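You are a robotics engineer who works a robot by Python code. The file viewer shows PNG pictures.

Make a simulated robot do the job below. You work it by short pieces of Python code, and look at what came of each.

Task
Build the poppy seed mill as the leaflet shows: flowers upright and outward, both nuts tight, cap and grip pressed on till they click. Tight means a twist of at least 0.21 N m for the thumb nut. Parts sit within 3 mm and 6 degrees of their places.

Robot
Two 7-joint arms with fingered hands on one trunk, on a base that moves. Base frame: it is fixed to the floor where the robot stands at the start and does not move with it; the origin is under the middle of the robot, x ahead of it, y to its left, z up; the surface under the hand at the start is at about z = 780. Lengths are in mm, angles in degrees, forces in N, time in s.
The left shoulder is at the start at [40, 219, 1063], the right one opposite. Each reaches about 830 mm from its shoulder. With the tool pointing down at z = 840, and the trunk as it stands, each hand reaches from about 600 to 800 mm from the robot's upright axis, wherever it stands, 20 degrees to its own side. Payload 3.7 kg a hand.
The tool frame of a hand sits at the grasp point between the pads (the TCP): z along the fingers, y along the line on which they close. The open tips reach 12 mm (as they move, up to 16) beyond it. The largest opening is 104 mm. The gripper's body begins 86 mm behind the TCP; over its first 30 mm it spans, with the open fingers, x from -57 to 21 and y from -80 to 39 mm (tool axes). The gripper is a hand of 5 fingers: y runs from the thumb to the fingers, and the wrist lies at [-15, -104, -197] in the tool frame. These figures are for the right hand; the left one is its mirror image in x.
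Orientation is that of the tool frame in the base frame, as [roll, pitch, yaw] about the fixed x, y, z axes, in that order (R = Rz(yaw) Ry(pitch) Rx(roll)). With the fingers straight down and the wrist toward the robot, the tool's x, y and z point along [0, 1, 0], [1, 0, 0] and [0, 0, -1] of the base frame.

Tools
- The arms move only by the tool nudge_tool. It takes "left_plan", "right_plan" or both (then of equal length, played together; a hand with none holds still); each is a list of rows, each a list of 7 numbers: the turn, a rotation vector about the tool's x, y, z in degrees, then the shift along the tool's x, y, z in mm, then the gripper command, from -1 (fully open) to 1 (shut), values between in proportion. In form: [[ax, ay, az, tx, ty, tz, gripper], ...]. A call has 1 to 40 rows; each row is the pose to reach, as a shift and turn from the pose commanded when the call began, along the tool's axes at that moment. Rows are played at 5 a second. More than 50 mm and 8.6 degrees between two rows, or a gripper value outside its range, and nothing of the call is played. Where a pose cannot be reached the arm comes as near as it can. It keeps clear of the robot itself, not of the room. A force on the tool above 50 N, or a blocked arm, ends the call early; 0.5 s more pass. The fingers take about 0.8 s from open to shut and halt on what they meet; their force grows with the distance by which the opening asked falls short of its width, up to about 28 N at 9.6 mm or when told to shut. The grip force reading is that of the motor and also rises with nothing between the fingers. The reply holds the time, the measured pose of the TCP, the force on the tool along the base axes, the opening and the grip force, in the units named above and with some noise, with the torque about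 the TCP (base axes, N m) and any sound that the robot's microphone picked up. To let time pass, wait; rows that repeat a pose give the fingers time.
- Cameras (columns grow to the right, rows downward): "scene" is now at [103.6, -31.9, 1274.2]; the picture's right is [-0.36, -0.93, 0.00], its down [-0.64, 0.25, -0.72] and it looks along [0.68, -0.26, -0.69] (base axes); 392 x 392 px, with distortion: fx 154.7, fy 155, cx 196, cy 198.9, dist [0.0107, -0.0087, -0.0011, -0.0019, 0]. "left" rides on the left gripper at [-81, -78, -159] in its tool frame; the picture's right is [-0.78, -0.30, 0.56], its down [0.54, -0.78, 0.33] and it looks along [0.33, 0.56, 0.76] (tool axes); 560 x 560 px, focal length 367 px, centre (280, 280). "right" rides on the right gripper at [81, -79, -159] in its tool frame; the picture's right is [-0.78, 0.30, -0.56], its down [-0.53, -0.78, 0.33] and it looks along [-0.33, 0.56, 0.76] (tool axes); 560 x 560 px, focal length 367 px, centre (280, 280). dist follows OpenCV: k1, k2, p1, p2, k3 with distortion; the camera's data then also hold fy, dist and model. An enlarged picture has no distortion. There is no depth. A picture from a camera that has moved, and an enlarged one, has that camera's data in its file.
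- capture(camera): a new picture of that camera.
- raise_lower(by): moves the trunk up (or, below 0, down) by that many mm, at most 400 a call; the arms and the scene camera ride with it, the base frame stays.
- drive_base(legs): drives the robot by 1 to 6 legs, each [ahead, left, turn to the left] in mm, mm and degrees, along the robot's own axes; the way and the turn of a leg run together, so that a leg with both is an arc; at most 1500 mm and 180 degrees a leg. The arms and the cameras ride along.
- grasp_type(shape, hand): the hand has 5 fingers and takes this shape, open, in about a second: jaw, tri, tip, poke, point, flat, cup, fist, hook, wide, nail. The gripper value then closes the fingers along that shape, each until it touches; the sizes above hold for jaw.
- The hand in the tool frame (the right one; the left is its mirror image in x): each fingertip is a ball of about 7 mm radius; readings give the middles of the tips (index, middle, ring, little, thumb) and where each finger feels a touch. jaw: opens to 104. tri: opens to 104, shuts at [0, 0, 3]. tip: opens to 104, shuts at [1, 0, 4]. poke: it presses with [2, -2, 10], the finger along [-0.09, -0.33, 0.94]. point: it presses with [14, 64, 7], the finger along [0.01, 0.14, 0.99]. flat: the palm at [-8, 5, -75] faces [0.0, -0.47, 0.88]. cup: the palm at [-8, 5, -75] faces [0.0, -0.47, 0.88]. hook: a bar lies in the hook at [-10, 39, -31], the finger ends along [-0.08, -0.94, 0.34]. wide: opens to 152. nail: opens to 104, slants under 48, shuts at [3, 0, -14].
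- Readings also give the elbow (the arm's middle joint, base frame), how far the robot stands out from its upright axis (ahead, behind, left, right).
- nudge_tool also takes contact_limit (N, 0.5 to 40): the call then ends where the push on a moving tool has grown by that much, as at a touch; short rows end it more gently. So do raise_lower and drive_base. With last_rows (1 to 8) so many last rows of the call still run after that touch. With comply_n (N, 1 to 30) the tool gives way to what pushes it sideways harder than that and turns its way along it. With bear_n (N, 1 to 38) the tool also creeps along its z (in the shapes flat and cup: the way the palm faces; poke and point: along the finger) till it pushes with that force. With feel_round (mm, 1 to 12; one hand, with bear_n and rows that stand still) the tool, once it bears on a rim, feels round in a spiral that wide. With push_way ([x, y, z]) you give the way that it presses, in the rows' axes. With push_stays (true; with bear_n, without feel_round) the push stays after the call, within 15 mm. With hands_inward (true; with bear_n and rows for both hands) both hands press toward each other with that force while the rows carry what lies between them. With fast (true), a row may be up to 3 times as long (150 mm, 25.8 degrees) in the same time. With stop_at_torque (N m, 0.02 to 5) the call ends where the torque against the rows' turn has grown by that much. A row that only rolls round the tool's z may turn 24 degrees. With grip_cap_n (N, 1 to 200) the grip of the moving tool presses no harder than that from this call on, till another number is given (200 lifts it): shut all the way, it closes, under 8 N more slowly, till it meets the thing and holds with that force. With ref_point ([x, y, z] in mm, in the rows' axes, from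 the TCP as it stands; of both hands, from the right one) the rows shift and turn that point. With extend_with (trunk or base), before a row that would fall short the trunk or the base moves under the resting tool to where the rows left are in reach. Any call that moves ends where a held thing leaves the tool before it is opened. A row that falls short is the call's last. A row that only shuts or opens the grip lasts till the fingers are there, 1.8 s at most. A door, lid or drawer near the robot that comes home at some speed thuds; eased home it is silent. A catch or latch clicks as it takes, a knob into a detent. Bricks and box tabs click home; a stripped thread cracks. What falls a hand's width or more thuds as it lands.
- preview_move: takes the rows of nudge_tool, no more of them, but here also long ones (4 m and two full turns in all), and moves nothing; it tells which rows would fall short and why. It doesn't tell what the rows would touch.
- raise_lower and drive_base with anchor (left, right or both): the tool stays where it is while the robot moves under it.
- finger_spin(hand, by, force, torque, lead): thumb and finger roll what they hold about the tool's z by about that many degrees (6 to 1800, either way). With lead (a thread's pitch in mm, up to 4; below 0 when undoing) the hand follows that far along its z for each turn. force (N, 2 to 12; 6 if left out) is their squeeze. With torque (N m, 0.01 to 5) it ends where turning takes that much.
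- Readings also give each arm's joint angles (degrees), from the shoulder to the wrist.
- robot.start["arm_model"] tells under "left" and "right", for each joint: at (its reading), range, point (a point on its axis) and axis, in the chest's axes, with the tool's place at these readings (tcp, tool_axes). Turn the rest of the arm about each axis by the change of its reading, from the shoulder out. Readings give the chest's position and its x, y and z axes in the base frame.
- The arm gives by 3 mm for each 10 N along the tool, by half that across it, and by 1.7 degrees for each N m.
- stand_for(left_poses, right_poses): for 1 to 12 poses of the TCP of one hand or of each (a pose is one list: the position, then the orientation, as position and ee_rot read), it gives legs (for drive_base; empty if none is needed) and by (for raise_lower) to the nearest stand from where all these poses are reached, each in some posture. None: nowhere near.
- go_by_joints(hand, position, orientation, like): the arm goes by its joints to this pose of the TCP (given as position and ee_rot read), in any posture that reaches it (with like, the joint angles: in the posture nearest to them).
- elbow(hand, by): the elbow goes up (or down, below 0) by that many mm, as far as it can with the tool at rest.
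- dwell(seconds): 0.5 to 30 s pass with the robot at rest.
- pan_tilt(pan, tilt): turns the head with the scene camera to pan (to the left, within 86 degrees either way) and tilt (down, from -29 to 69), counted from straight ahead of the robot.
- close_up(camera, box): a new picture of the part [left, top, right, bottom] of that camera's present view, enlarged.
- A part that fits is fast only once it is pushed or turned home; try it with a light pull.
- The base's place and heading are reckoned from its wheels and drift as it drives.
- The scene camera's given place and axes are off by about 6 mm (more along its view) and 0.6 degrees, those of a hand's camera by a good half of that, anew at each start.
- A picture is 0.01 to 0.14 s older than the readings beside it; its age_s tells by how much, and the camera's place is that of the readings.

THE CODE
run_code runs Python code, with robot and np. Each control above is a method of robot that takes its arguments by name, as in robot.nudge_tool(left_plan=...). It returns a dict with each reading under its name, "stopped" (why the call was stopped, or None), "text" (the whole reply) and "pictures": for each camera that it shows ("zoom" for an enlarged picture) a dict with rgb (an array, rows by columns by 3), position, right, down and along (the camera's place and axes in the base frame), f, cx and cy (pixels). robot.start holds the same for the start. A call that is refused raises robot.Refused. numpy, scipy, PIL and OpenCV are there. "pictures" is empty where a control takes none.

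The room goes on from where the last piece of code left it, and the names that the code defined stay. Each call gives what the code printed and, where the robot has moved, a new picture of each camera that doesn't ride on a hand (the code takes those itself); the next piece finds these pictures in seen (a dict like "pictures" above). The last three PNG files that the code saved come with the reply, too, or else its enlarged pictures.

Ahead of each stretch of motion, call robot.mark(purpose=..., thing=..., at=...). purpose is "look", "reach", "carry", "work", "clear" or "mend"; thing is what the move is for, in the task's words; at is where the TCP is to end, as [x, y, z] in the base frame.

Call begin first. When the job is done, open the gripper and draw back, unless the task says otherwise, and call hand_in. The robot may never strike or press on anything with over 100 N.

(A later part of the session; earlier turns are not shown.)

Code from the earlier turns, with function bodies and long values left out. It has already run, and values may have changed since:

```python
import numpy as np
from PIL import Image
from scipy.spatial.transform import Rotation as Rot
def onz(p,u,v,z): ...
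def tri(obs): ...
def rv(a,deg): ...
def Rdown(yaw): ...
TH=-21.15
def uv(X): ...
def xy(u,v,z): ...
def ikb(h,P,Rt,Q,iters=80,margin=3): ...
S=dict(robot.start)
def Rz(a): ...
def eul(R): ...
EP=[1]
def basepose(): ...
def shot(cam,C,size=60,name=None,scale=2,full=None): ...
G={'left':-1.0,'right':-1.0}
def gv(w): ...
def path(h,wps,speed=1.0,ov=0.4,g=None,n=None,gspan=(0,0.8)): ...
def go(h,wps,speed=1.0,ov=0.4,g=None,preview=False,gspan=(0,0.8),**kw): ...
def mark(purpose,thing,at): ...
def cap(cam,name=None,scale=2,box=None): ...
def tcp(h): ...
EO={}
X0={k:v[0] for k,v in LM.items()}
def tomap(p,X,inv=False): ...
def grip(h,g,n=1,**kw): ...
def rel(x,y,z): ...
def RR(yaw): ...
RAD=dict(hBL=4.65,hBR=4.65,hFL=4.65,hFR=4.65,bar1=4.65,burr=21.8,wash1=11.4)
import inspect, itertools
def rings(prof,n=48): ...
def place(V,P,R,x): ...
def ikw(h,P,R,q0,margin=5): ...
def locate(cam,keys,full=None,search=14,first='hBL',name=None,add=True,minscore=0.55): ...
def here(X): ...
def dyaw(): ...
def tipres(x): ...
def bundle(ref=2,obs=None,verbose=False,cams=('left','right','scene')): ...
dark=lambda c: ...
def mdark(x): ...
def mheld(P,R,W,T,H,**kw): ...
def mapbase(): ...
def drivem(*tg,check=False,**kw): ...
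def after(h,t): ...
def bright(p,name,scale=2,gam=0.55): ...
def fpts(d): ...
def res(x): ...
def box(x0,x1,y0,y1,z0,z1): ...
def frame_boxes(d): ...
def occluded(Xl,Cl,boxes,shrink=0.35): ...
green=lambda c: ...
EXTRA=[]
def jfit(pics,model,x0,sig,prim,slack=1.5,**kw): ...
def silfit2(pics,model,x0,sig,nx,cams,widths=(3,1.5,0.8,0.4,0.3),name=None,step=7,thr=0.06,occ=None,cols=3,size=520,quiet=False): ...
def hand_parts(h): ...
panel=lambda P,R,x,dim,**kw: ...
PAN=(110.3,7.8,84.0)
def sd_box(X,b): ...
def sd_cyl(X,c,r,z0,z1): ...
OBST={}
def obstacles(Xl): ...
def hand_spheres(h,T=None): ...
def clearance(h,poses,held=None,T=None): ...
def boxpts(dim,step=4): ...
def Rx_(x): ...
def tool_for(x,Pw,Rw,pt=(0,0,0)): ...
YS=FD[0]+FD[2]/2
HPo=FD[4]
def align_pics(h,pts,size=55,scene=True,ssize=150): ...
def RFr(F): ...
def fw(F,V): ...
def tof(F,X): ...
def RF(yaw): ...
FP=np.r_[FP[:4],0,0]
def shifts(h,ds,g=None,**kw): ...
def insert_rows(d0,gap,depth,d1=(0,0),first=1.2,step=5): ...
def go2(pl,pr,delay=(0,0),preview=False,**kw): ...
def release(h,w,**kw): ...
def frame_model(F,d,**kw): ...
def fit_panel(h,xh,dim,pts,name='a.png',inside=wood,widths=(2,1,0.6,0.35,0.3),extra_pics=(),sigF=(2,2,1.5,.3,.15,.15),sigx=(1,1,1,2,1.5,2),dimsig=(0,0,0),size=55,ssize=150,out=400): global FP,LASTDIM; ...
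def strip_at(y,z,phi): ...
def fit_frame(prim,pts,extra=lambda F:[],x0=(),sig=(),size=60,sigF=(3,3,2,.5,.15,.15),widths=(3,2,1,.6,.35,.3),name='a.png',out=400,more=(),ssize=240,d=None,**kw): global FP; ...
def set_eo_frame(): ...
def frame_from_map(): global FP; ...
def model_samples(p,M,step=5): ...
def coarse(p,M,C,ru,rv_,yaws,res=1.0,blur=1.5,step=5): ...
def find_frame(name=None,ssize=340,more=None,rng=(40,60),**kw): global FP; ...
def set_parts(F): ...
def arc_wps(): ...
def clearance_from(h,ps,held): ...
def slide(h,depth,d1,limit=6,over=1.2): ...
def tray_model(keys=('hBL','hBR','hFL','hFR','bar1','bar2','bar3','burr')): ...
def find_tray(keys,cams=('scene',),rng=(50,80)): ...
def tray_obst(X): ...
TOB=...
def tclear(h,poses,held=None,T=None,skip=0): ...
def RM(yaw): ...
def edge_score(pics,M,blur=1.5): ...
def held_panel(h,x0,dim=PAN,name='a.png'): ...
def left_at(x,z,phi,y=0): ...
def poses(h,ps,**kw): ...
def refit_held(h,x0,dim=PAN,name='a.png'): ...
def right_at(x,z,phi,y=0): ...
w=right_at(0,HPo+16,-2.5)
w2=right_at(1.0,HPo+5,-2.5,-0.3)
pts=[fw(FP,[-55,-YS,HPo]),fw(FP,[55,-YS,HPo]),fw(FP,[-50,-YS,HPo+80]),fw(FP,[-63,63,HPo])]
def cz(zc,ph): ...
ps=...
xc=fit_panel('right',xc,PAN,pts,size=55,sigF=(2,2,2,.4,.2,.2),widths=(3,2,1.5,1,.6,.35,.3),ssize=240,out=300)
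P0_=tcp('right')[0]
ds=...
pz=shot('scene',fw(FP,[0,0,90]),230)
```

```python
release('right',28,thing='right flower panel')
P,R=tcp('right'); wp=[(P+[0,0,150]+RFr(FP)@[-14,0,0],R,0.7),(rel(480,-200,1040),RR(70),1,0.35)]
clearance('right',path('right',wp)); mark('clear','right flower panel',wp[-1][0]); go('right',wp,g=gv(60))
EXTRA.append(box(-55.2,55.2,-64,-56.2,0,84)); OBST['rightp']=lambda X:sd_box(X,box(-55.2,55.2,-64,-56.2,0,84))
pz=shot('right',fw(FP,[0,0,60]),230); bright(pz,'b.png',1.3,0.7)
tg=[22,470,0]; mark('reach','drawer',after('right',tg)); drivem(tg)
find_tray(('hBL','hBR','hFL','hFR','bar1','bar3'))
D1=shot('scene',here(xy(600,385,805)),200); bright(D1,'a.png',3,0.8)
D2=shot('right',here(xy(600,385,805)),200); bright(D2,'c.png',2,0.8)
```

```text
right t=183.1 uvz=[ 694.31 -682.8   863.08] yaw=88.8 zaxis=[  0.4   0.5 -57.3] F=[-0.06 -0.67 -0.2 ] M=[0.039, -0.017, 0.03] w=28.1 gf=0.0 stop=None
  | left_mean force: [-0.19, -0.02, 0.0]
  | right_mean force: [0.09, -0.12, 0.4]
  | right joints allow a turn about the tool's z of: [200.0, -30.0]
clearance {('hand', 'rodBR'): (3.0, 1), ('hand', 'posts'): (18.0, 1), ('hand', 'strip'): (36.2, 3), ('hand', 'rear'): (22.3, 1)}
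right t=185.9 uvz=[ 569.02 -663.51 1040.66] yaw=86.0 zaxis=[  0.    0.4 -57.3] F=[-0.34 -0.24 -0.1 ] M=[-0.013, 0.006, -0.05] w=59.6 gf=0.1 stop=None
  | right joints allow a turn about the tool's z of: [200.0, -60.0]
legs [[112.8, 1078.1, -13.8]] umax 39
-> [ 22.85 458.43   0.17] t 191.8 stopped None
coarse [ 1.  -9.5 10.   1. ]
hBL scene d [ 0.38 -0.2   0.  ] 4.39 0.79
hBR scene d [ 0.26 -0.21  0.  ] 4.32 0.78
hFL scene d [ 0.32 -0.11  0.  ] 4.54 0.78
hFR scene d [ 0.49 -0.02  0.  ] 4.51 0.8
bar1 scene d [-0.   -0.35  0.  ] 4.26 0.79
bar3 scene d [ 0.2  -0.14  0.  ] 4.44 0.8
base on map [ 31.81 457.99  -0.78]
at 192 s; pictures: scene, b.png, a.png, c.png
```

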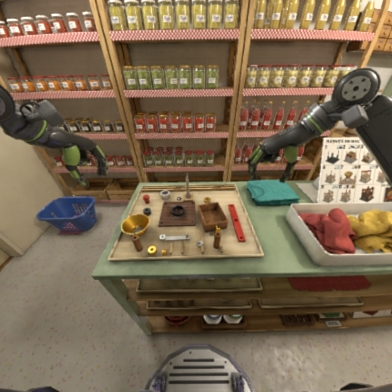

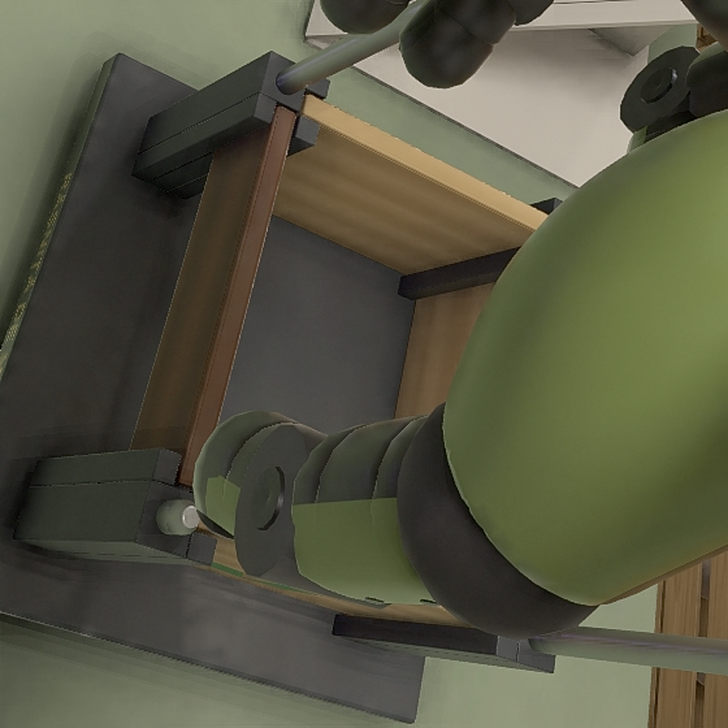

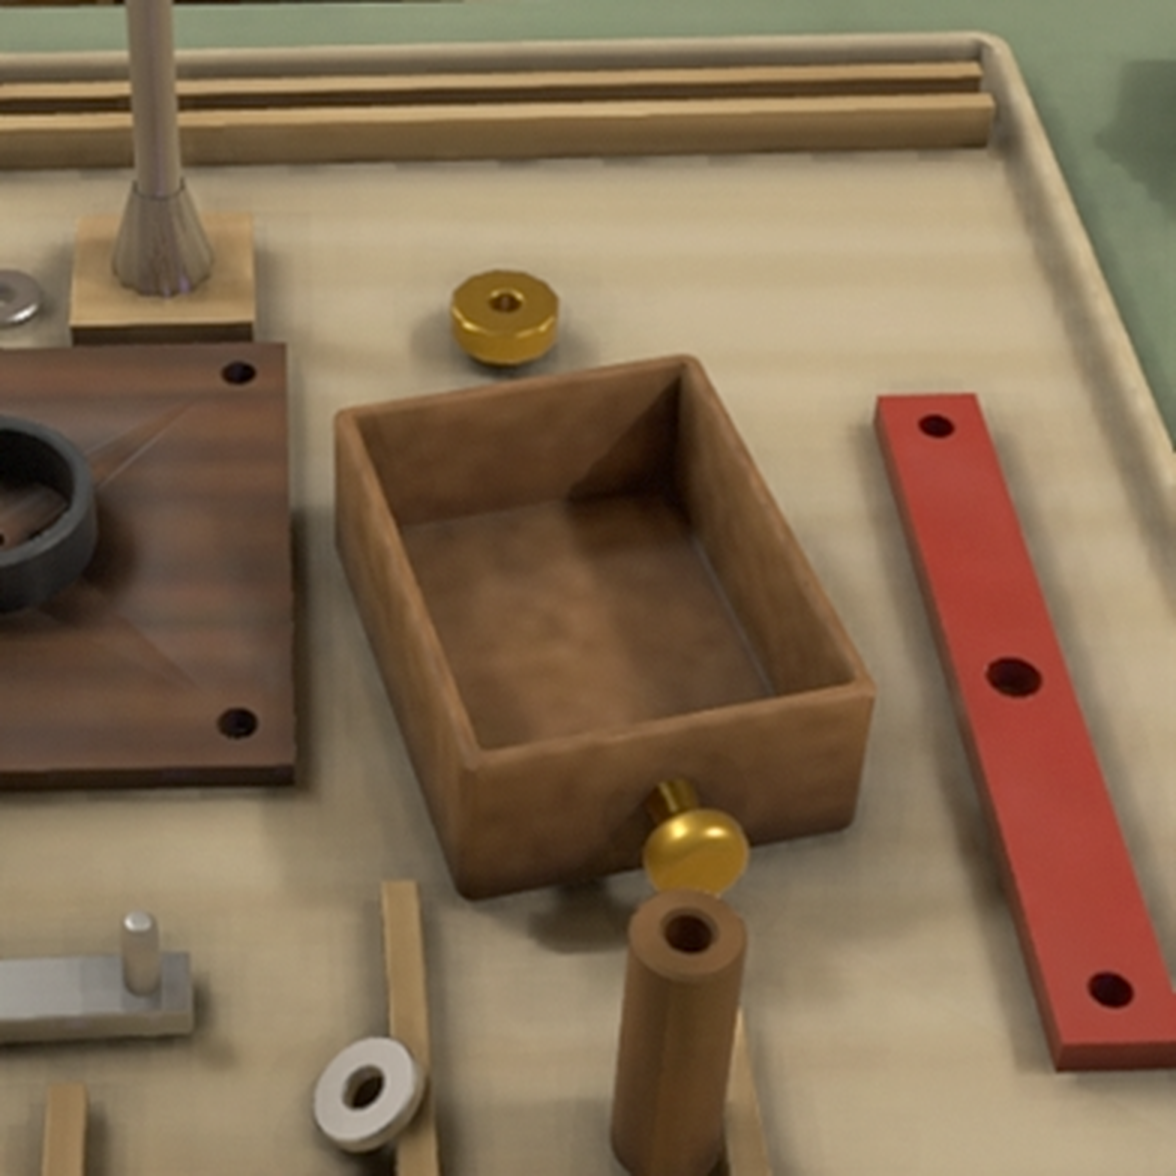

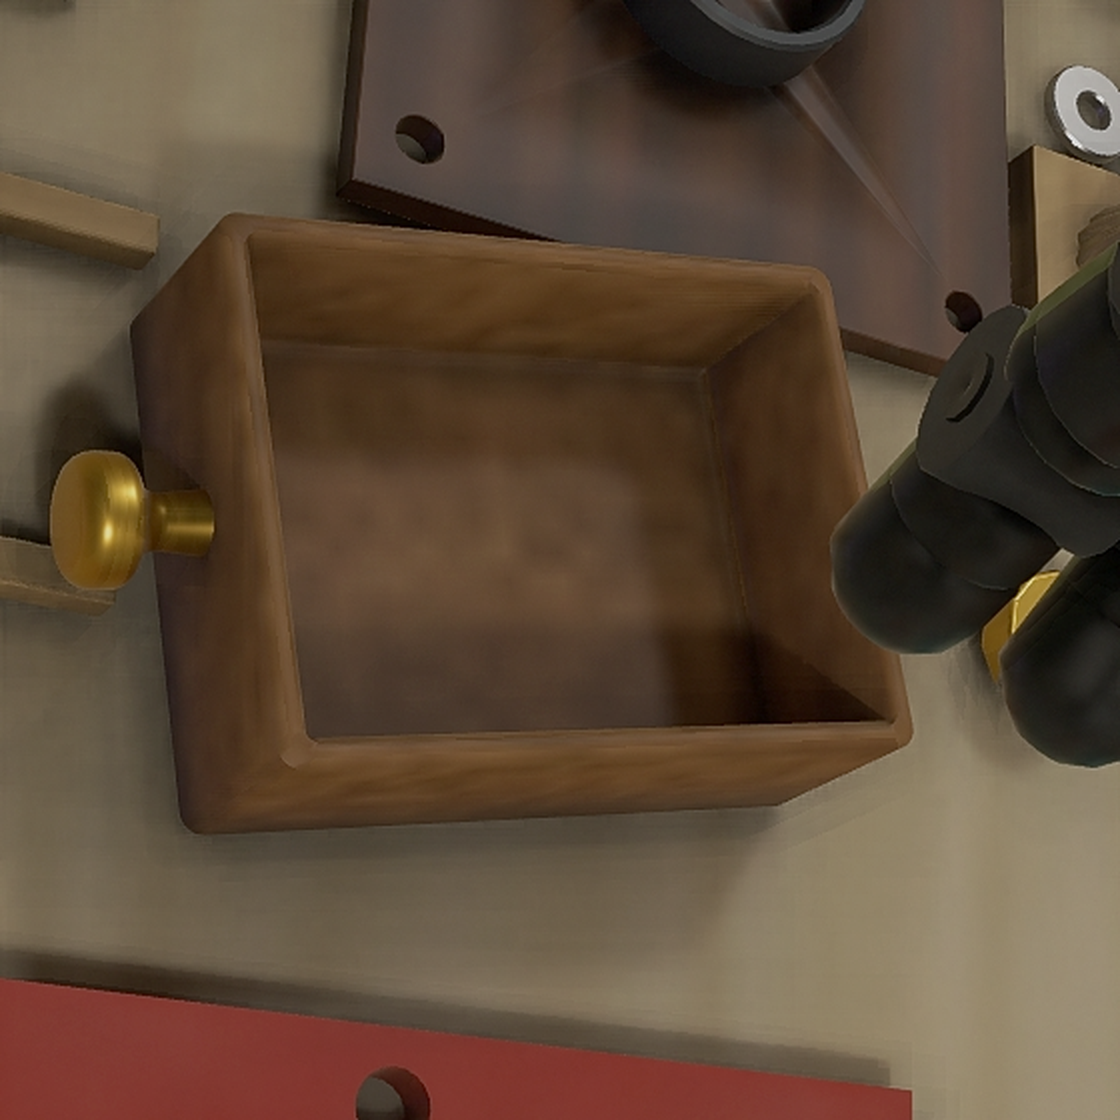

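```python
ZF=783.5
def wm(V,x):  # model -> present frame, x=(u,v,z,yaw) on the map
    return (np.array(V,float)@Rz(TH+x[3]).T+xy(*x[:3])-[EO[EP[0]][0],EO[EP[0]][1],0])@Rot.from_rotvec([0,0,EO[EP[0]][2]]).as_matrix()
def m_uv(X): return uv(tomap({'ep':EP[0]},np.array(X)))
for nm,(a,b) in dict(FL=((472,762),(236,226)),FR=((870,687),(294,762)),BR=((691,357),(905,736)),BL=((340,414),(822,279)),knob=((694,848),(72,520))).items():
    X,res=tri([(D1,a[0]/3,a[1]/3),(D2,b[0]/2,b[1]/2)]); print(nm,m_uv(X),res)
print('spacer top',[m_uv(onz(D1,688/3,932/3,z)) for z in (845,855)])
D3=shot('left',here(xy(600,385,805)),200)
def rbox(a,b,c,r):
    V=[]; d=np.array([[1,0,0],[0,1,0],[0,0,1],[.707,.707,0],[.707,0,.707],[0,.707,.707],[.577,.577,.577]])
    for s in itertools.product((-1,1),repeat=3): V.append(np.array(s)*(np.array([a,b,c])/2-r+r*d))
    return np.concatenate(V)
HP=hand_parts('right')+hand_parts('left')
x=jfit([D1,D2,D3],lambda x:[dict(V=wm(rbox(x[4],x[5],x[6],2)+[0,0,x[6]/2],x))]+HP,[598,385,ZF,11,120,90,45],[5,5,1,3,4,4,3],'scene',name='a.png',widths=(6,4,2,1,.6),size=450)
DRW=x.copy()
```

```text
FL [525.74 417.63 830.02] [1.5, 1.5]
FR [543.53 330.61 830.13] [1.0, 1.0]
BR [654.56 354.38 831.46] [1.1, 1.1]
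BL [637.87 441.3  830.25] [1.2, 1.2]
knob [511.94 370.16 814.07] [1.0, 1.0]
spacer top [array([466.39, 380.41, 845.  ]), array([458.41, 382.21, 855.  ])]
Traceback (most recent call last):
  File "code102", line 15, in <module>
    x=jfit([D1,D2,D3],lambda x:[dict(V=wm(rbox(x[4],x[5],x[6],2)+[0,0,x[6]/2],x))]+HP,[598,385,ZF,11,120,90,45],[5,5,1,3,4,4,3],'scene',name='a.png',widths=(6,4,2,1,.6),size=450)
  File "code49", line 37, in jfit
    cams=sorted({p['cam'] for p in pics}-{prim}); n=len(x0); x=np.array(x0,float); off=np.zeros((len(cams),3))
                 ~^^^^^^^
TypeError: 'NoneType' object is not subscriptable
at 192 s; pictures: none, as the robot has not moved
```

```python
x=jfit([D1,D2],lambda x:[dict(V=wm(rbox(x[4],x[5],x[6],2)+[0,0,x[6]/2],x))]+HP,[590.4,386,ZF,12,118,92,46.5],[3,3,1,2,2,2,2],'scene',name='a.png',widths=(3,2,1,.6),size=380)
DRW=x.copy()
def fit_round(prof,x0,sig,cams,size,name,prim='scene',widths=(4,3,2,1,.6),extra=None,**kw):
    """prof(x) -> list of (r,z) profiles, each convex; x[:2] = place on the map"""
    C=wm([[0,0,0]],np.r_[x0[:2],0,0])[0]+[0,0,np.mean([z for pr in prof(x0) for _,z in pr])]
    pics=[p for p in (shot(c,C,size) for c in cams) if p is not None]; HP=hand_parts('right')+hand_parts('left')
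    return jfit(pics,lambda x:[dict(V=wm(rings(pr),np.r_[x[:2],0,0]),kind='loop' if len(pr)==1 else 'hull',**kw) for pr in prof(x)]+HP,x0,sig,prim,name=name,widths=widths,size=380)
SP1=fit_round(lambda x:[[(x[2],ZF),(x[2],x[3]-.5),(x[2]-.5,x[3])],[(x[4],x[3])]],np.array([460,382,11,853,4.8]),[5,3,1,6,.5],('scene','right'),100,'b.png')
c=uv((X0['hBL']+X0['hFR'])/2); print(c)
RING=fit_round(lambda x:[[(x[2],791.5),(x[2],x[3]-.7),(x[2]-.7,x[3])],[(x[4],x[3])]],np.array([c[0],c[1],27,808,23.5]),[.3,.3,1,3,1],('scene','right','left'),80,'c.png',widths=(3,2,1,.6))
```

```text
fit n=312 med=0.43 x [590.17 385.34 783.94  11.79 117.95  92.11  46.96] off [array([0.31, 1.57, 2.45])] 
   sd [0.81 0.13 0.84 0.03 0.26 0.19 0.2 ]
fit n=192 med=0.44 x [463.1  380.84  11.04 848.32   4.58] off [array([-0.32,  3.51,  2.09])] 
   sd [0.14 0.06 0.03 0.19 0.04]
[635.51 529.35 791.89]
fit n=448 med=0.74 x [635.4  529.3   26.56 806.48  25.84] off [array([ 0.44, -0.88, -0.49]), array([0.03, 1.24, 3.58])] 
   sd [0.11 0.12 0.05 0.08 0.05]
at 192 s; pictures: a.png, b.png, c.png
```

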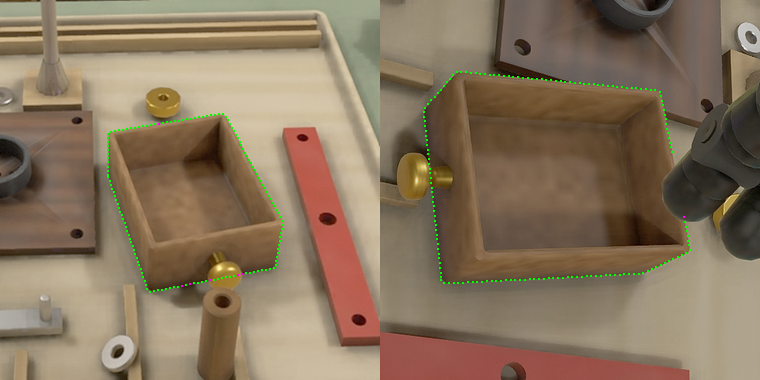

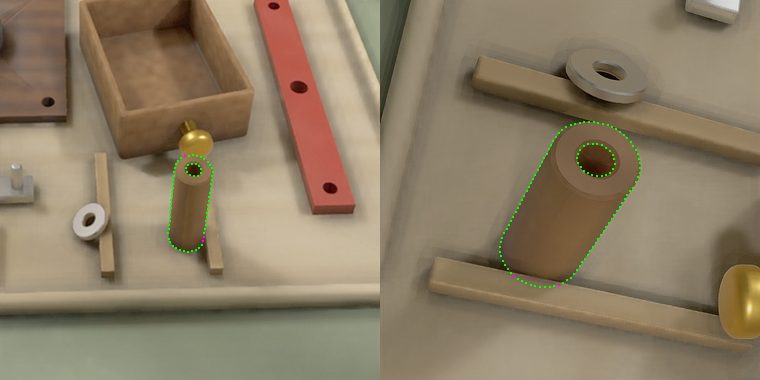

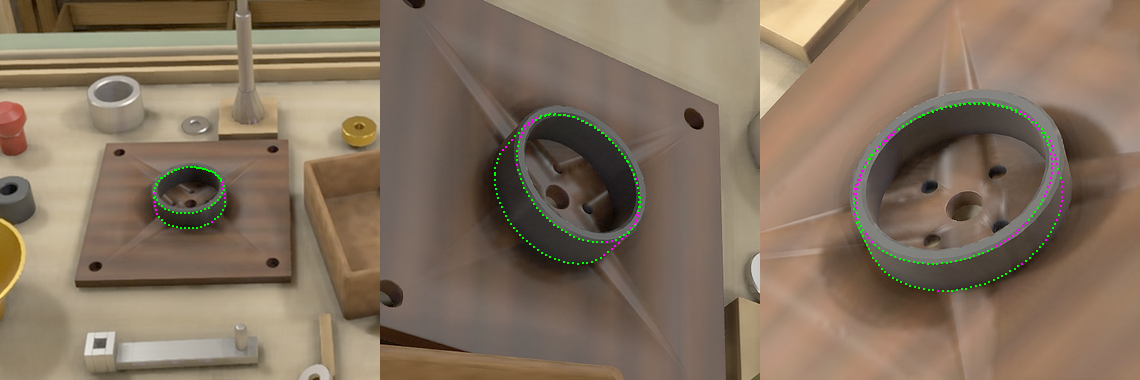

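```python
TOB['sp1']=lambda q:sd_cyl(q,(463.1,380.8),11,783,848.5)
TOB['sp2']=lambda q:sd_cyl(q,(455,672),11,783,848.5)
TOB['ring']=lambda q:sd_cyl(q,(635.4,529.3),27.5,783,810)
TOB['plate']=lambda q:sd_box(q,box(563.5,707.5,457.5,601.5,783,792))
TOB['bar']=lambda q:sd_box(q,box(478,678,272,297,783,794.5))
def sd_drawer(q): return sd_box((q-[DRW[0],DRW[1],0])@Rz(DRW[3]),box(-59,59,-46,46,783.5,830.5))
TOB['drawer']=sd_drawer
TILT=40
Rd=Rz(TH+DRW[3]+dyaw()); Rg=Rd@rv([0,1,0],-TILT)@Rdown(90); print(Rz(-TH)@Rg)
Pg=wm([[-10,0,28]],DRW)[0]
Topen=[[7.9,58,3.4],[-9.1,58.7,3.9],[-24.8,-7.8,-49.6],[-36.9,-9.5,-55.5],[-0.5,-60.3,2.2]]
wp=[(Pg+[0,0,95],Rg),(Pg+[0,0,40],Rg,0.6,0.4)]
tclear('right',path('right',wp+[(Pg,Rg)]),T=Topen); go('right',wp+[(Pg,Rg)],preview=True)
q,e,pts=ikw('right',Pg,Rg,S['right_joint angles']); print(q,e,m_uv(pts[3]))
# at the frame, robot at (35,-600,0)
for v0,hd in ((-600,0),(-650,0),(-560,0),(-700,0)):
    for x_ in (-160,-87):
        Pf=Rz(-hd)@(np.array([679.5+x_,-652,822])-[35,v0,1062]); Q,e,pts=ikb('right',Pf[None],(Rz(-hd)@rv([0,1,0],-TILT)@Rdown(90))[None],q[None],margin=5); print(v0,x_,Q[0],e.round(1),pts[0,3])
Image.new('RGB',(8,8)).save('a.png')
```

```text
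[[-0.74 -0.25  0.62]
 [-0.19  0.97  0.16]
 [-0.64  0.   -0.77]]
clearance {('hand', 'drawer'): (4.5, 15), ('hand', 'plate'): (14.5, 15), ('hand', 'floor'): (13.3, 15), ('hand', 'bar'): (22.9, 15)}
15 every row is in reach
right fingertips at the last pose, as now bent (base frame): [[665.0, 228.0, 802.0], [679.0, 226.0, 814.0], [649.0, 186.0, 869.0], [652.0, 184.0, 882.0], [663.0, 153.0, 809.0]]
[ 57.8   38.24 -58.88  98.52  78.15 -51.32 -68.89] 3.1405228836859333e-13 [288.84  49.87 917.35]
-600 -160 [ 52.13  40.85 -60.88 118.58  49.   -54.92 -33.09] [0.] [ 242.52 -412.89 -145.3 ]
-600 -87 [ 57.35  35.23 -61.16 101.62  58.08 -50.91 -45.06] [0.] [ 269.96 -387.32 -135.77]
-650 -160 [ 53.72  31.89 -63.42 115.74  42.89 -58.86 -28.21] [0.] [ 268.16 -371.06 -156.39]
-650 -87 [ 58.9   27.67 -63.47  98.95  52.04 -52.7  -39.46] [0.] [ 290.38 -350.13 -140.38]
-560 -160 [ 50.89  48.03 -59.04 119.69  54.99 -51.08 -38.15] [0.] [ 219.06 -442.99 -132.58]
-560 -87 [ 56.13  41.06 -59.36 102.66  63.85 -49.24 -50.56] [0.] [ 251.74 -414.02 -129.78]
-700 -160 [ 55.17  23.04 -65.81 111.36  38.01 -61.69 -24.63] [0.] [ 288.3  -326.01 -162.73]
-700 -87 [ 60.    19.7  -65.09  94.74  47.04 -54.26 -35.54] [0.] [ 306.27 -308.52 -143.7 ]
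at 192 s; pictures: scene, a.png
```

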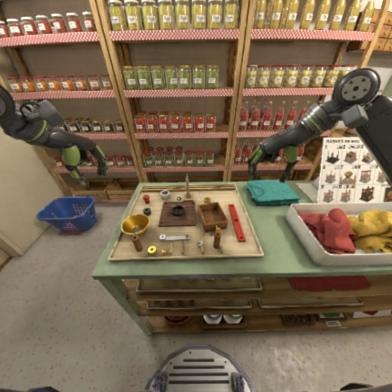

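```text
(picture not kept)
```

```python
print(Pg, eul(Rg), DRW)
p=cap('scene','s.png',2)
```

```text
[664.02 191.65 811.94] [180.    40.   173.57] [590.17 385.34 783.94  11.79 117.95  92.11  46.96]
at 192 s; pictures: s.png
```

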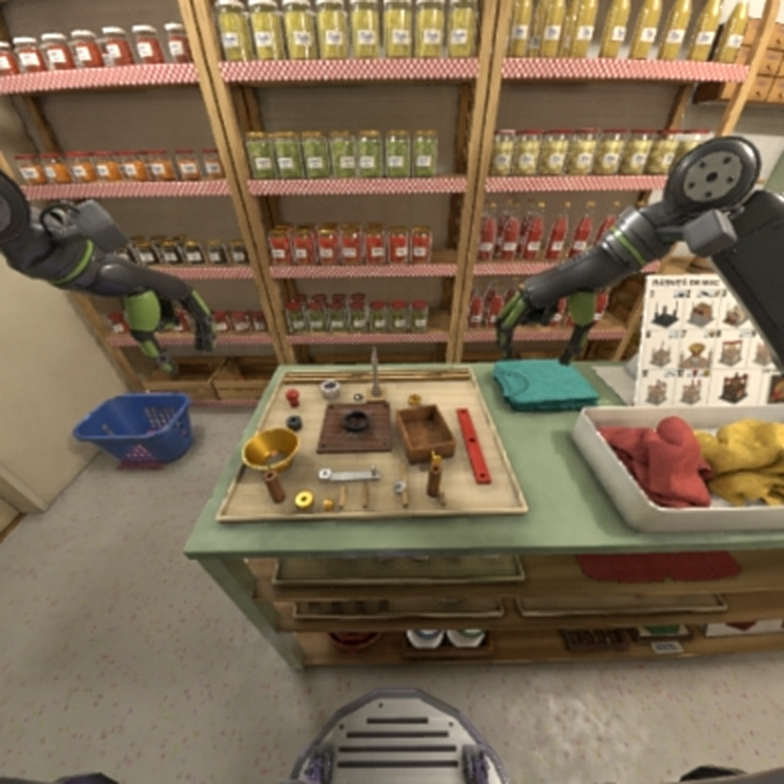

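```python
from PIL import Image
Image.new('RGB',(8,8)).save('t.png')
```

```text
at 192 s; pictures: t.png
```

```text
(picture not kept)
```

```python
print({k:np.round(uv(v),1).tolist() for k,v in X0.items()}); print(RAD); print(TOB); print(OBST); print(EXTRA if len(str(EXTRA))<1500 else 'long'); print(wp); print(Topen); print(S.keys()); print(G)
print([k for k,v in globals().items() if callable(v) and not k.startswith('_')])
Image.new('RGB',(8,8)).save('t.png')
```

```text
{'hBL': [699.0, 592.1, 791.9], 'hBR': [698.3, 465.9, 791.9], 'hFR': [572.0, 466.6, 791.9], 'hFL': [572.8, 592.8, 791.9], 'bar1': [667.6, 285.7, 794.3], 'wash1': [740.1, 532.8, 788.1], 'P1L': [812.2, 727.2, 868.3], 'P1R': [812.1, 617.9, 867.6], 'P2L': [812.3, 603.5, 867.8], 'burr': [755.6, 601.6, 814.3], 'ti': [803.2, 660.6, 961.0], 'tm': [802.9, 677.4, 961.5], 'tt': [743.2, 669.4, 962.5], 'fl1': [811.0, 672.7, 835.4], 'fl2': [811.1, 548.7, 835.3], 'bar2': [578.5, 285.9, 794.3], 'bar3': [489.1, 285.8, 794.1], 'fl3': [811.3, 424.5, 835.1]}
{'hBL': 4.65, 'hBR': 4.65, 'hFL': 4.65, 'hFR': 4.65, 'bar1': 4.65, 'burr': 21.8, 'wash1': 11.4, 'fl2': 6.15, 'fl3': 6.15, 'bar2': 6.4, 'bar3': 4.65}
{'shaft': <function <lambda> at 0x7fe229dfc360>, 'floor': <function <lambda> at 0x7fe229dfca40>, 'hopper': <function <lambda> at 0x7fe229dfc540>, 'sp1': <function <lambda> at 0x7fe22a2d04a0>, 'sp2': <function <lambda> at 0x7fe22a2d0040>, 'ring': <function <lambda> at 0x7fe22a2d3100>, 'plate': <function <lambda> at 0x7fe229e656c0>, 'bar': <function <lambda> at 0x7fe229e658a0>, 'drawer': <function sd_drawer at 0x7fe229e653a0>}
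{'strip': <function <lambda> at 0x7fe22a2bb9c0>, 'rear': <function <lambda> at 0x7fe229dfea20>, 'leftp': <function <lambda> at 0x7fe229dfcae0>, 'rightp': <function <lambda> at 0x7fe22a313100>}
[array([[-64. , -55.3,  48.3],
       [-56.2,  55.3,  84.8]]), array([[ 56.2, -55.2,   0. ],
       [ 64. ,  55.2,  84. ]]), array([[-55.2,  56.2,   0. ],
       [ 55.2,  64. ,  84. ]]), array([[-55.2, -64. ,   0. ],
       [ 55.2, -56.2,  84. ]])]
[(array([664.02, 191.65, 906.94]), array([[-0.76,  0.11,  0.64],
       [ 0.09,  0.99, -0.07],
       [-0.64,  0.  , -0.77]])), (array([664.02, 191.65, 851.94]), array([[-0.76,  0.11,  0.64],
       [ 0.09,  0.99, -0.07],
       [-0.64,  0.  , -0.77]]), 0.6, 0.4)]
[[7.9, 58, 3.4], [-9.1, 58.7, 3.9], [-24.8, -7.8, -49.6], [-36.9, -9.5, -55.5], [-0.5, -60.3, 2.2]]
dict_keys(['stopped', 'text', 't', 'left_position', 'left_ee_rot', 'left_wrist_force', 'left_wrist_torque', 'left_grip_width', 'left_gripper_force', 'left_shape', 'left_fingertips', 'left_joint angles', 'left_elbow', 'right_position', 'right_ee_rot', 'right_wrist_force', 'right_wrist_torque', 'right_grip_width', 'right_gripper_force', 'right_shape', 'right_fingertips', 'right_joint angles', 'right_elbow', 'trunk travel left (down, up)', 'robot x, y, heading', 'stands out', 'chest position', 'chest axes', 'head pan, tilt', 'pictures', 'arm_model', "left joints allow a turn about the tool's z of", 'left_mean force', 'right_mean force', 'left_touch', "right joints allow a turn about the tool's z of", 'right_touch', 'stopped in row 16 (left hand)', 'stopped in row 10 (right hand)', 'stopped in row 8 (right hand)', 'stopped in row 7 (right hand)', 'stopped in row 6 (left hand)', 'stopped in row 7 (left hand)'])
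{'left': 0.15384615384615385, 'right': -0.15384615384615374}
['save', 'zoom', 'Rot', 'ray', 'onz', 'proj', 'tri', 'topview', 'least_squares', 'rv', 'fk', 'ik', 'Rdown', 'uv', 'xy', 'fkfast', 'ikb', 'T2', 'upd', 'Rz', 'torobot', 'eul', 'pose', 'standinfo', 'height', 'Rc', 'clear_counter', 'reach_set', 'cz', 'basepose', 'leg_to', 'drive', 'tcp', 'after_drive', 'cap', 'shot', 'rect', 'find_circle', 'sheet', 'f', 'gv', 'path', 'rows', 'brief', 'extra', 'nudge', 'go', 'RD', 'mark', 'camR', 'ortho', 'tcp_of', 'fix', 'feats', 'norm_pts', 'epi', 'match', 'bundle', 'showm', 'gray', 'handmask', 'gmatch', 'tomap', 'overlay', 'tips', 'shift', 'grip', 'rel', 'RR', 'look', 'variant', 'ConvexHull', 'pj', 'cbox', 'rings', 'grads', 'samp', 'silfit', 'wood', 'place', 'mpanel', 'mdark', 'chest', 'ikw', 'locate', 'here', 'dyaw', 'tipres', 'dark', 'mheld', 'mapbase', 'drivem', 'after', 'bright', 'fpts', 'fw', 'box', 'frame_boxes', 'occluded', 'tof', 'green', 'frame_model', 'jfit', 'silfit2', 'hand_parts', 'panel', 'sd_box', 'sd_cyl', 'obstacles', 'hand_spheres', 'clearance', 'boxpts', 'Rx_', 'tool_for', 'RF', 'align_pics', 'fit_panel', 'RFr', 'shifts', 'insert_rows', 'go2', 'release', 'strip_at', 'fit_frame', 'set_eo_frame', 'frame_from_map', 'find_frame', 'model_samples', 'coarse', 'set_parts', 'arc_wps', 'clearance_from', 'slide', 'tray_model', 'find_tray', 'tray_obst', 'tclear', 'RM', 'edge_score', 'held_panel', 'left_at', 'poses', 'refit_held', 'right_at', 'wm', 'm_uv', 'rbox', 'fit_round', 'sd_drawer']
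at 192 s; pictures: t.png
```

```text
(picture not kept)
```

```python
Image.new('RGB',(8,8)).save('t.png')
```

```text
at 192 s; pictures: t.png
```

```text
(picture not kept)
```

```python
Image.new('RGB',(8,8)).save('t.png')
```

```text
at 192 s; pictures: t.png
```

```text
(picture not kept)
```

```python
mark('reach','drawer',Pg)
r=go('right',wp,g=-1)
full=cap('right'); P,R=tcp('right')
print(S['right_fingertips'])
def drawer_model(x,**kw):
    return [dict(V=wm(rbox(x[4],x[5],x[6],1.5)+[0,0,x[6]/2],x[:4]),**kw)]
pz=shot('right',wm([[0,0,25]],DRW)[0],200,full=full); ps=shot('scene',wm([[0,0,25]],DRW)[0],220)
HP=hand_parts('right')
xd=jfit([pz,ps],lambda x:drawer_model(x)+HP,DRW,np.array([3,3,2,1,0,0,0]),'right',name='a.png',widths=(3,2,1,.6),size=560)
bright(full,'b.png',1.3)
```

```text
right t=194.8 uvz=[549.4  417.1  853.03] yaw=104.7 zaxis=[ 35.5   9.3 -44. ] F=[-0.04 -0.45  0.7 ] M=[0.009, 0.004, -0.01] w=96.8 gf=0.1 stop=None
  | right joints allow a turn about the tool's z of: [120.0, -210.0]
[[8.7, 58.3, 2.5], [-8.7, 59.0, 4.7], [-24.9, -7.4, -54.7], [-35.9, -7.4, -62.3], [0.0, -59.0, 0.9]]
fit n=220 med=0.34 x [594.   387.4  783.89  11.9  117.95  92.11  46.96] off [array([-1.88, -2.34, -1.86])] 
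   sd [0.07 0.04 0.06 0.04 0.   0.   0.  ]
at 196 s; pictures: scene, a.png, b.png
```

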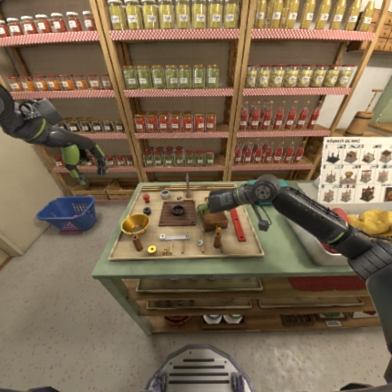

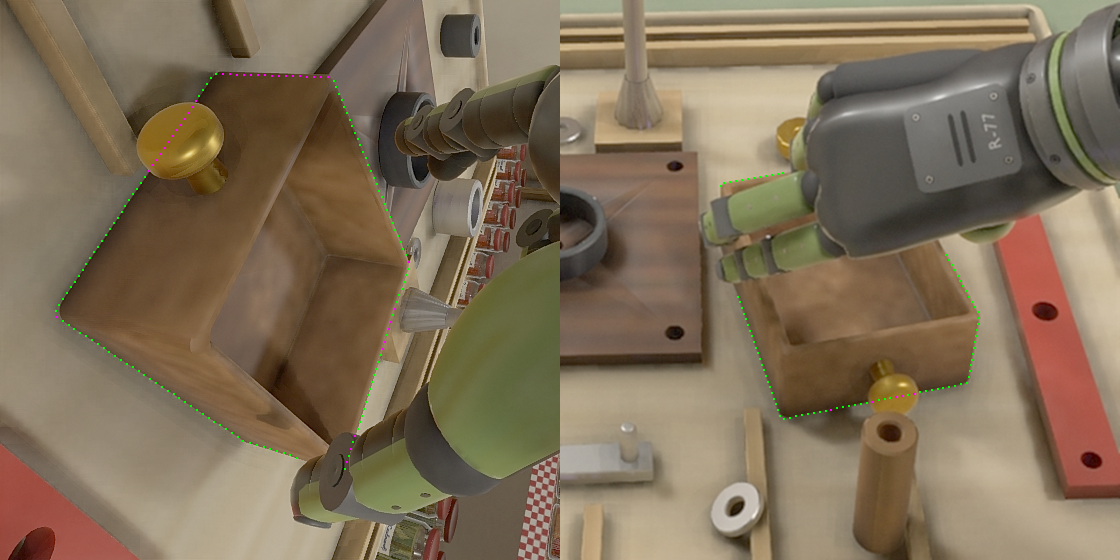

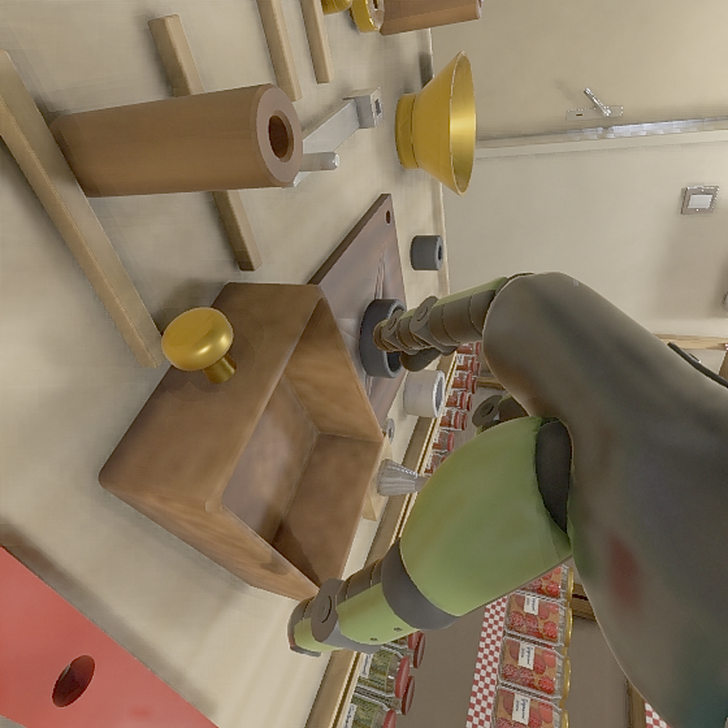

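```python
DRW2=xd.copy(); Pg=wm([[-10,0,28]],DRW2)[0]; P,R=tcp('right'); print(uv(Pg-P))
r=go('right',[(Pg+[0,0,22],Rg,0.6),(Pg,Rg,0.5,0.5)],contact_limit=5)
print(uv(tcp('right')[0]-Pg), S['right_touch'] if 'right_touch' in r else None)
```

```text
[  4.47   3.46 -41.13]
right t=200.4 uvz=[554.67 420.28 819.29] yaw=104.7 zaxis=[ 35.5   9.2 -44. ] F=[0.42 1.13 1.8 ] M=[-0.007, 0.073, 0.0] w=96.3 gf=0.2 stop=stopped in row 4 (right hand): the force on the tool changed by as much as was asked; the commanded pose now lies on the row's line, as far along as the tool got
  | right_touch: [[11.2, 42.7, -23.9], -, -, -, [3.9, -50.0, -18.3]]
  | right joints allow a turn about the tool's z of: [110.0, -210.0]
  | stopped in row 4 (right hand): the force on the tool changed by as much as was asked; the commanded pose now lies on the row's line, as far along as the tool got
[ 0.8  -0.28  7.4 ] [[11.2, 42.7, -23.9], None, None, None, [3.9, -50.0, -18.3]]
at 201 s; pictures: scene
```

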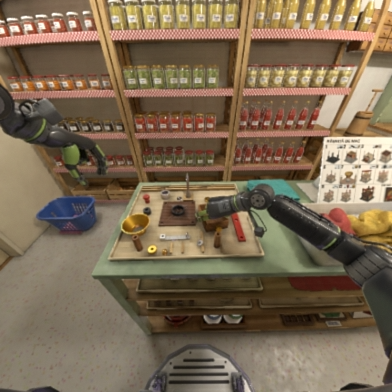

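```python
full=cap('right'); P,R=tcp('right'); print(S['right_fingertips'])
pz=shot('right',wm([[0,0,25]],DRW2)[0],200,full=full); ps=shot('scene',wm([[0,0,25]],DRW)[0],220)
HP=hand_parts('right')
xd=jfit([pz,ps],lambda x:drawer_model(x)+HP,DRW2,np.array([3,3,2,1,0,0,0]),'right',name='a.png',widths=(3,2,1,.6),size=560)
def in_drawer(X,x): 
    O=wm([[0,0,0]],x)[0]; A=wm(np.eye(3),x)-O; return (np.atleast_2d(X)-O)@A.T
print(in_drawer(np.array(S['right_fingertips'])@R.T+P,xd)); print(in_drawer(np.array([[11.2,42.7,-23.9],[3.9,-50,-18.3]])@R.T+P,xd))
bright(full,'b.png',1.3)
```

```text
[[8.7, 58.3, 2.5], [-8.7, 59.0, 4.7], [-24.9, -7.4, -54.7], [-35.9, -7.4, -62.3], [1.0, -59.7, 1.3]]
fit n=133 med=0.39 x [593.87 384.58 785.51  12.74 117.95  92.11  46.96] off [array([-0.91,  4.1 ,  0.88])] 
   sd [0.08 0.07 0.1  0.06 0.   0.   0.  ]
[[-12.65  60.74  26.11]
 [  2.14  61.21  35.56]
 [-24.55  -4.57  91.77]
 [-20.96  -4.59 104.65]
 [ -9.5  -57.32  32.33]]
[[-31.72  45.51  44.85]
 [-24.11 -47.33  45.5 ]]
at 204 s; pictures: a.png, b.png
```

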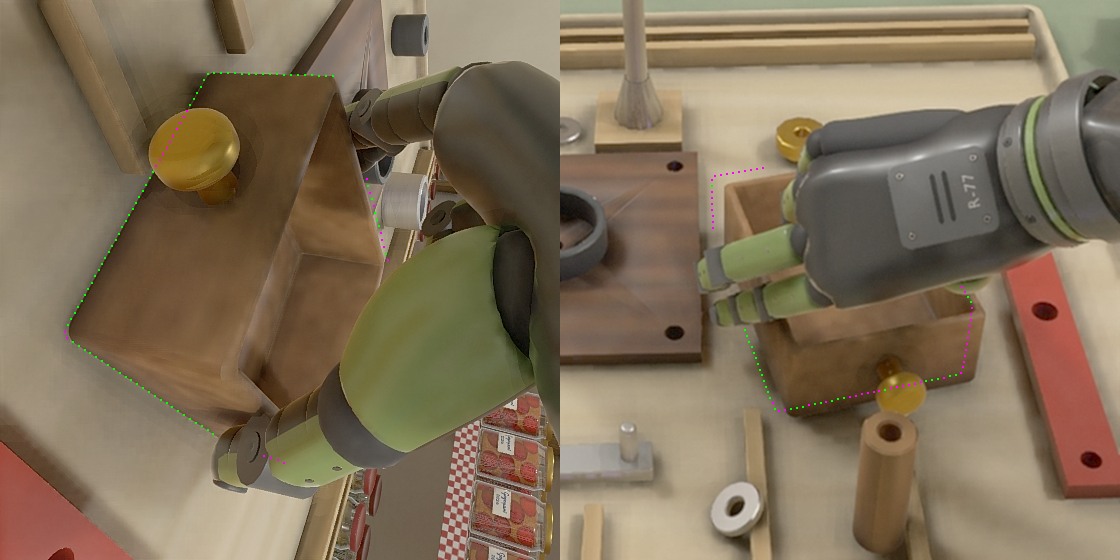

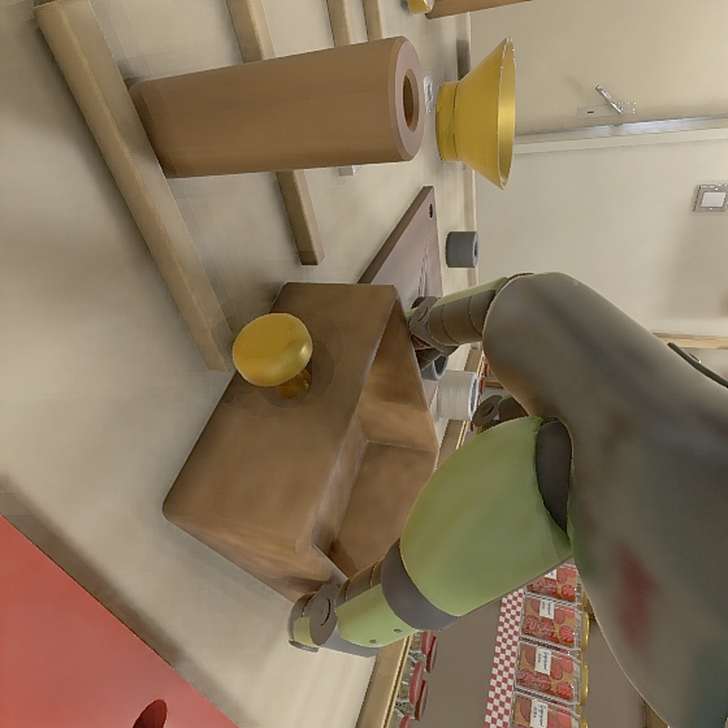

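```python
DRW3=xd.copy(); P,R=tcp('right')
mark('reach','drawer',P+[0,0,6])
r=poses('right',[(P+[0,0,3]-0.5*R[:,1],R),(P+[0,0,6]-1.2*R[:,1],R)])
r=grip('right',1,grip_cap_n=14)
P,R=tcp('right'); print(r.get('right_touch'))
T_=[t for t in r['right_touch'] if t is not None]
print(in_drawer(np.array(T_)@R.T+P,DRW3)); print(in_drawer(np.array(S['right_fingertips'])@R.T+P,DRW3))
full=cap('right'); bright(full,'b.png',1.3); shot('scene',P,220,'a.png',1.5); 
```

```text
right t=204.6 uvz=[554.29 419.87 825.03] yaw=104.6 zaxis=[ 35.5   9.3 -44. ] F=[ 0.03 -0.63 -0.5 ] M=[-0.006, -0.013, 0.01] w=92.4 gf=0.0 stop=None
  | right_touch: [[11.3, 43.3, -16.8], -, -, -, [2.6, -49.1, -5.4]]
  | right joints allow a turn about the tool's z of: [110.0, -210.0]
right t=206.4 uvz=[552.82 419.89 825.53] yaw=104.7 zaxis=[ 35.6   9.2 -44. ] F=[-1.11 -1.29  1.6 ] M=[-0.033, 0.03, -0.02] w=90.4 gf=13.3 stop=None
  | left_mean force: [0.03, 0.24, 0.13]
  | right_mean force: [-0.37, -0.33, 0.82]
  | right_touch: [[10.1, 45.5, -16.0], [-8.2, 46.5, 4.3], -, -, [0.8, -47.2, -7.7]]
  | right joints allow a turn about the tool's z of: [110.0, -210.0]
  tips [[9.9, 54.7, 4.1], [-8.6, 53.0, 3.9], [-25.4, -7.1, -56.3], [-35.9, -7.4, -62.3], [0.7, -54.1, 2.8]]
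[[10.1, 45.5, -16.0], [-8.2, 46.5, 4.3], None, None, [0.8, -47.2, -7.7]]
[[-27.65  48.32  45.74]
 [ -0.57  48.84  41.89]
 [-16.8  -44.58  45.51]]
[[-14.45  57.26  30.43]
 [ -0.41  55.34  42.44]
 [-27.15  -4.2   99.53]
 [-22.95  -4.55 110.86]
 [-10.12 -51.62  37.53]]
at 206 s; pictures: scene, b.png, a.png
```

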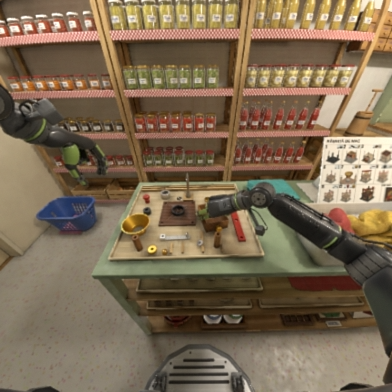

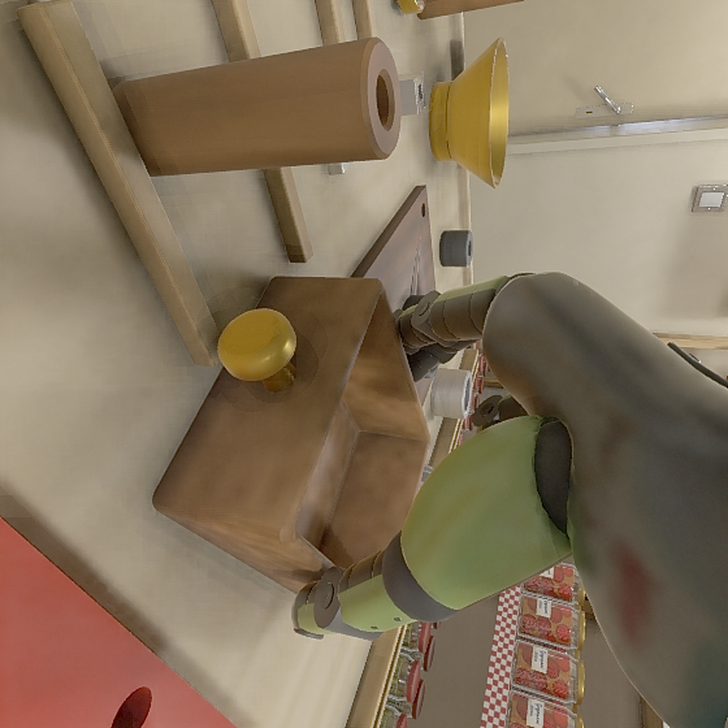

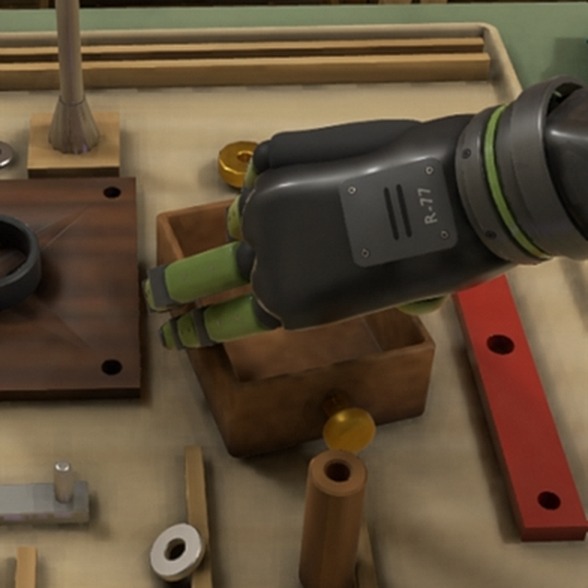

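```python
P,R=tcp('right'); mark('carry','drawer',P+[0,0,90])
r=go('right',[(P+[0,0,12],R,0.3),(P+[0,0,90],R,0.7,0.4)])
P,R=tcp('right'); print(r.get('right_touch'))
O=wm([[0,0,0]],DRW3)[0]+[0,0,90]; A=(wm(np.eye(3),DRW3)-wm([[0,0,0]],DRW3)).T
xh_d=np.r_[R.T@(O-P),np.degrees(Rot.from_matrix(R.T@A).as_rotvec())]; print(xh_d)
DV=rbox(117.95,92.11,46.96,1.5)+[0,0,23.48]
def held_drawer(P,R,x,**kw): return dict(V=place(DV,P,R,x),occ=True,**kw)
full=cap('right'); pz=shot('right',O+[0,0,25],200,full=full); ps=shot('scene',O+[0,0,25],220); HP=hand_parts('right')
xh_d2=jfit([pz,ps],lambda x:[held_drawer(P,R,x)]+HP,xh_d,np.array([3,3,3,3,3,3]),'right',name='a.png',widths=(4,3,2,1,.6),size=560)
print('drawer axes',np.round(Rz(-TH)@R@Rx_(xh_d2),3))
```

```text
right t=208.1 uvz=[554.39 420.91 913.99] yaw=104.6 zaxis=[ 35.5   9.3 -44. ] F=[-0.5  -0.09 -0.6 ] M=[0.009, 0.004, 0.0] w=91.1 gf=14.5 stop=None
  | right_touch: [[10.6, 46.0, -14.7], [-9.5, 46.8, 5.2], -, -, [-0.2, -47.4, -6.8]]
  | right joints allow a turn about the tool's z of: [160.0, -160.0]
[[10.6, 46.0, -14.7], [-9.5, 46.8, 5.2], None, None, [-0.2, -47.4, -6.8]]
[  17.98   -2.9    35.12   -1.26 -140.14    0.48]
fit n=175 med=0.42 x [  17.66    0.88   37.33   -2.83 -141.98    0.78] off [array([ 0.12, -1.98, -2.94])] 
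   sd [0.09 0.07 0.14 0.08 0.13 0.16]
drawer axes [[ 0.96 -0.29 -0.03]
 [ 0.29  0.96 -0.01]
 [ 0.03 -0.    1.  ]]
at 208 s; pictures: scene, a.png
```

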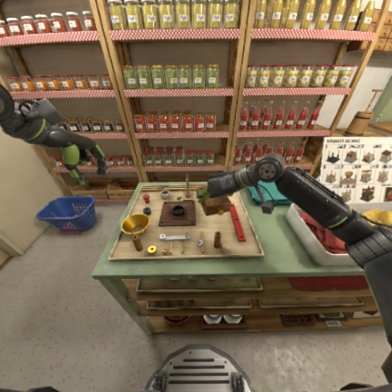

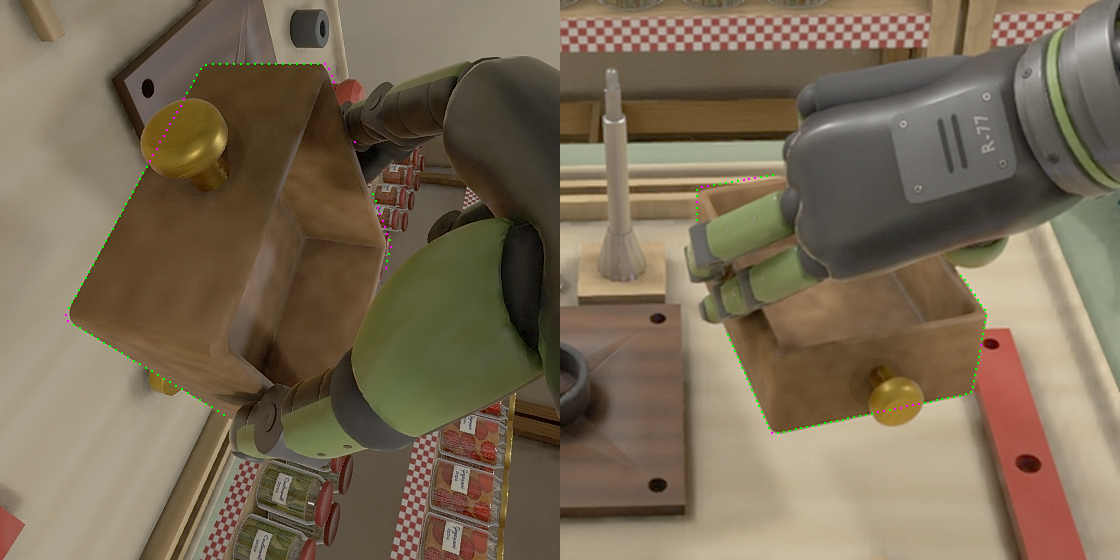

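```python
xh_d=xh_d2.copy(); TOB.pop('drawer',None)
Pc,Rc_=tool_for(xh_d,rel(490,-215,975),Rz(TH+basepose()[2]))
pr=path('right',[(Pc,Rc_,0.8)])
PLC=here(np.mean([X0[k] for k in ('hBL','hBR','hFL','hFR')],0)); print(uv(PLC))
Rl=RM(-30); Pl=PLC+[0,0,12.5]
pl=path('left',[(Pl+[0,0,110],Rl),(Pl+[0,0,40],Rl,0.6,0.5)],g=gv(74))
go2(pl,pr,delay=(2,0),preview=True)
tclear('left',pl+[(Pl,Rl,0)],T=[[-7,44,3.4],[9,44,3.9],[25,-7.8,-49.6],[37,-9.5,-55.5],[0,-45,2.2]])
print(len(pl),len(pr),uv(Pc))
Image.new('RGB',(8,8)).save('t.png')
```

```text
[597.75 567.01 791.88]
15 every row is in reach
clearance {('hand', 'ring'): (9.4, 14), ('hand', 'plate'): (1.0, 14), ('hand', 'floor'): (9.5, 14)}
13 10 [ 487.17  267.34 1015.29]
at 208 s; pictures: scene, t.png
```

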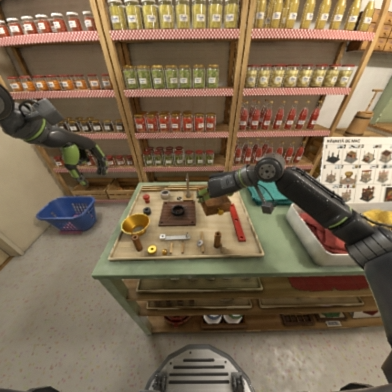

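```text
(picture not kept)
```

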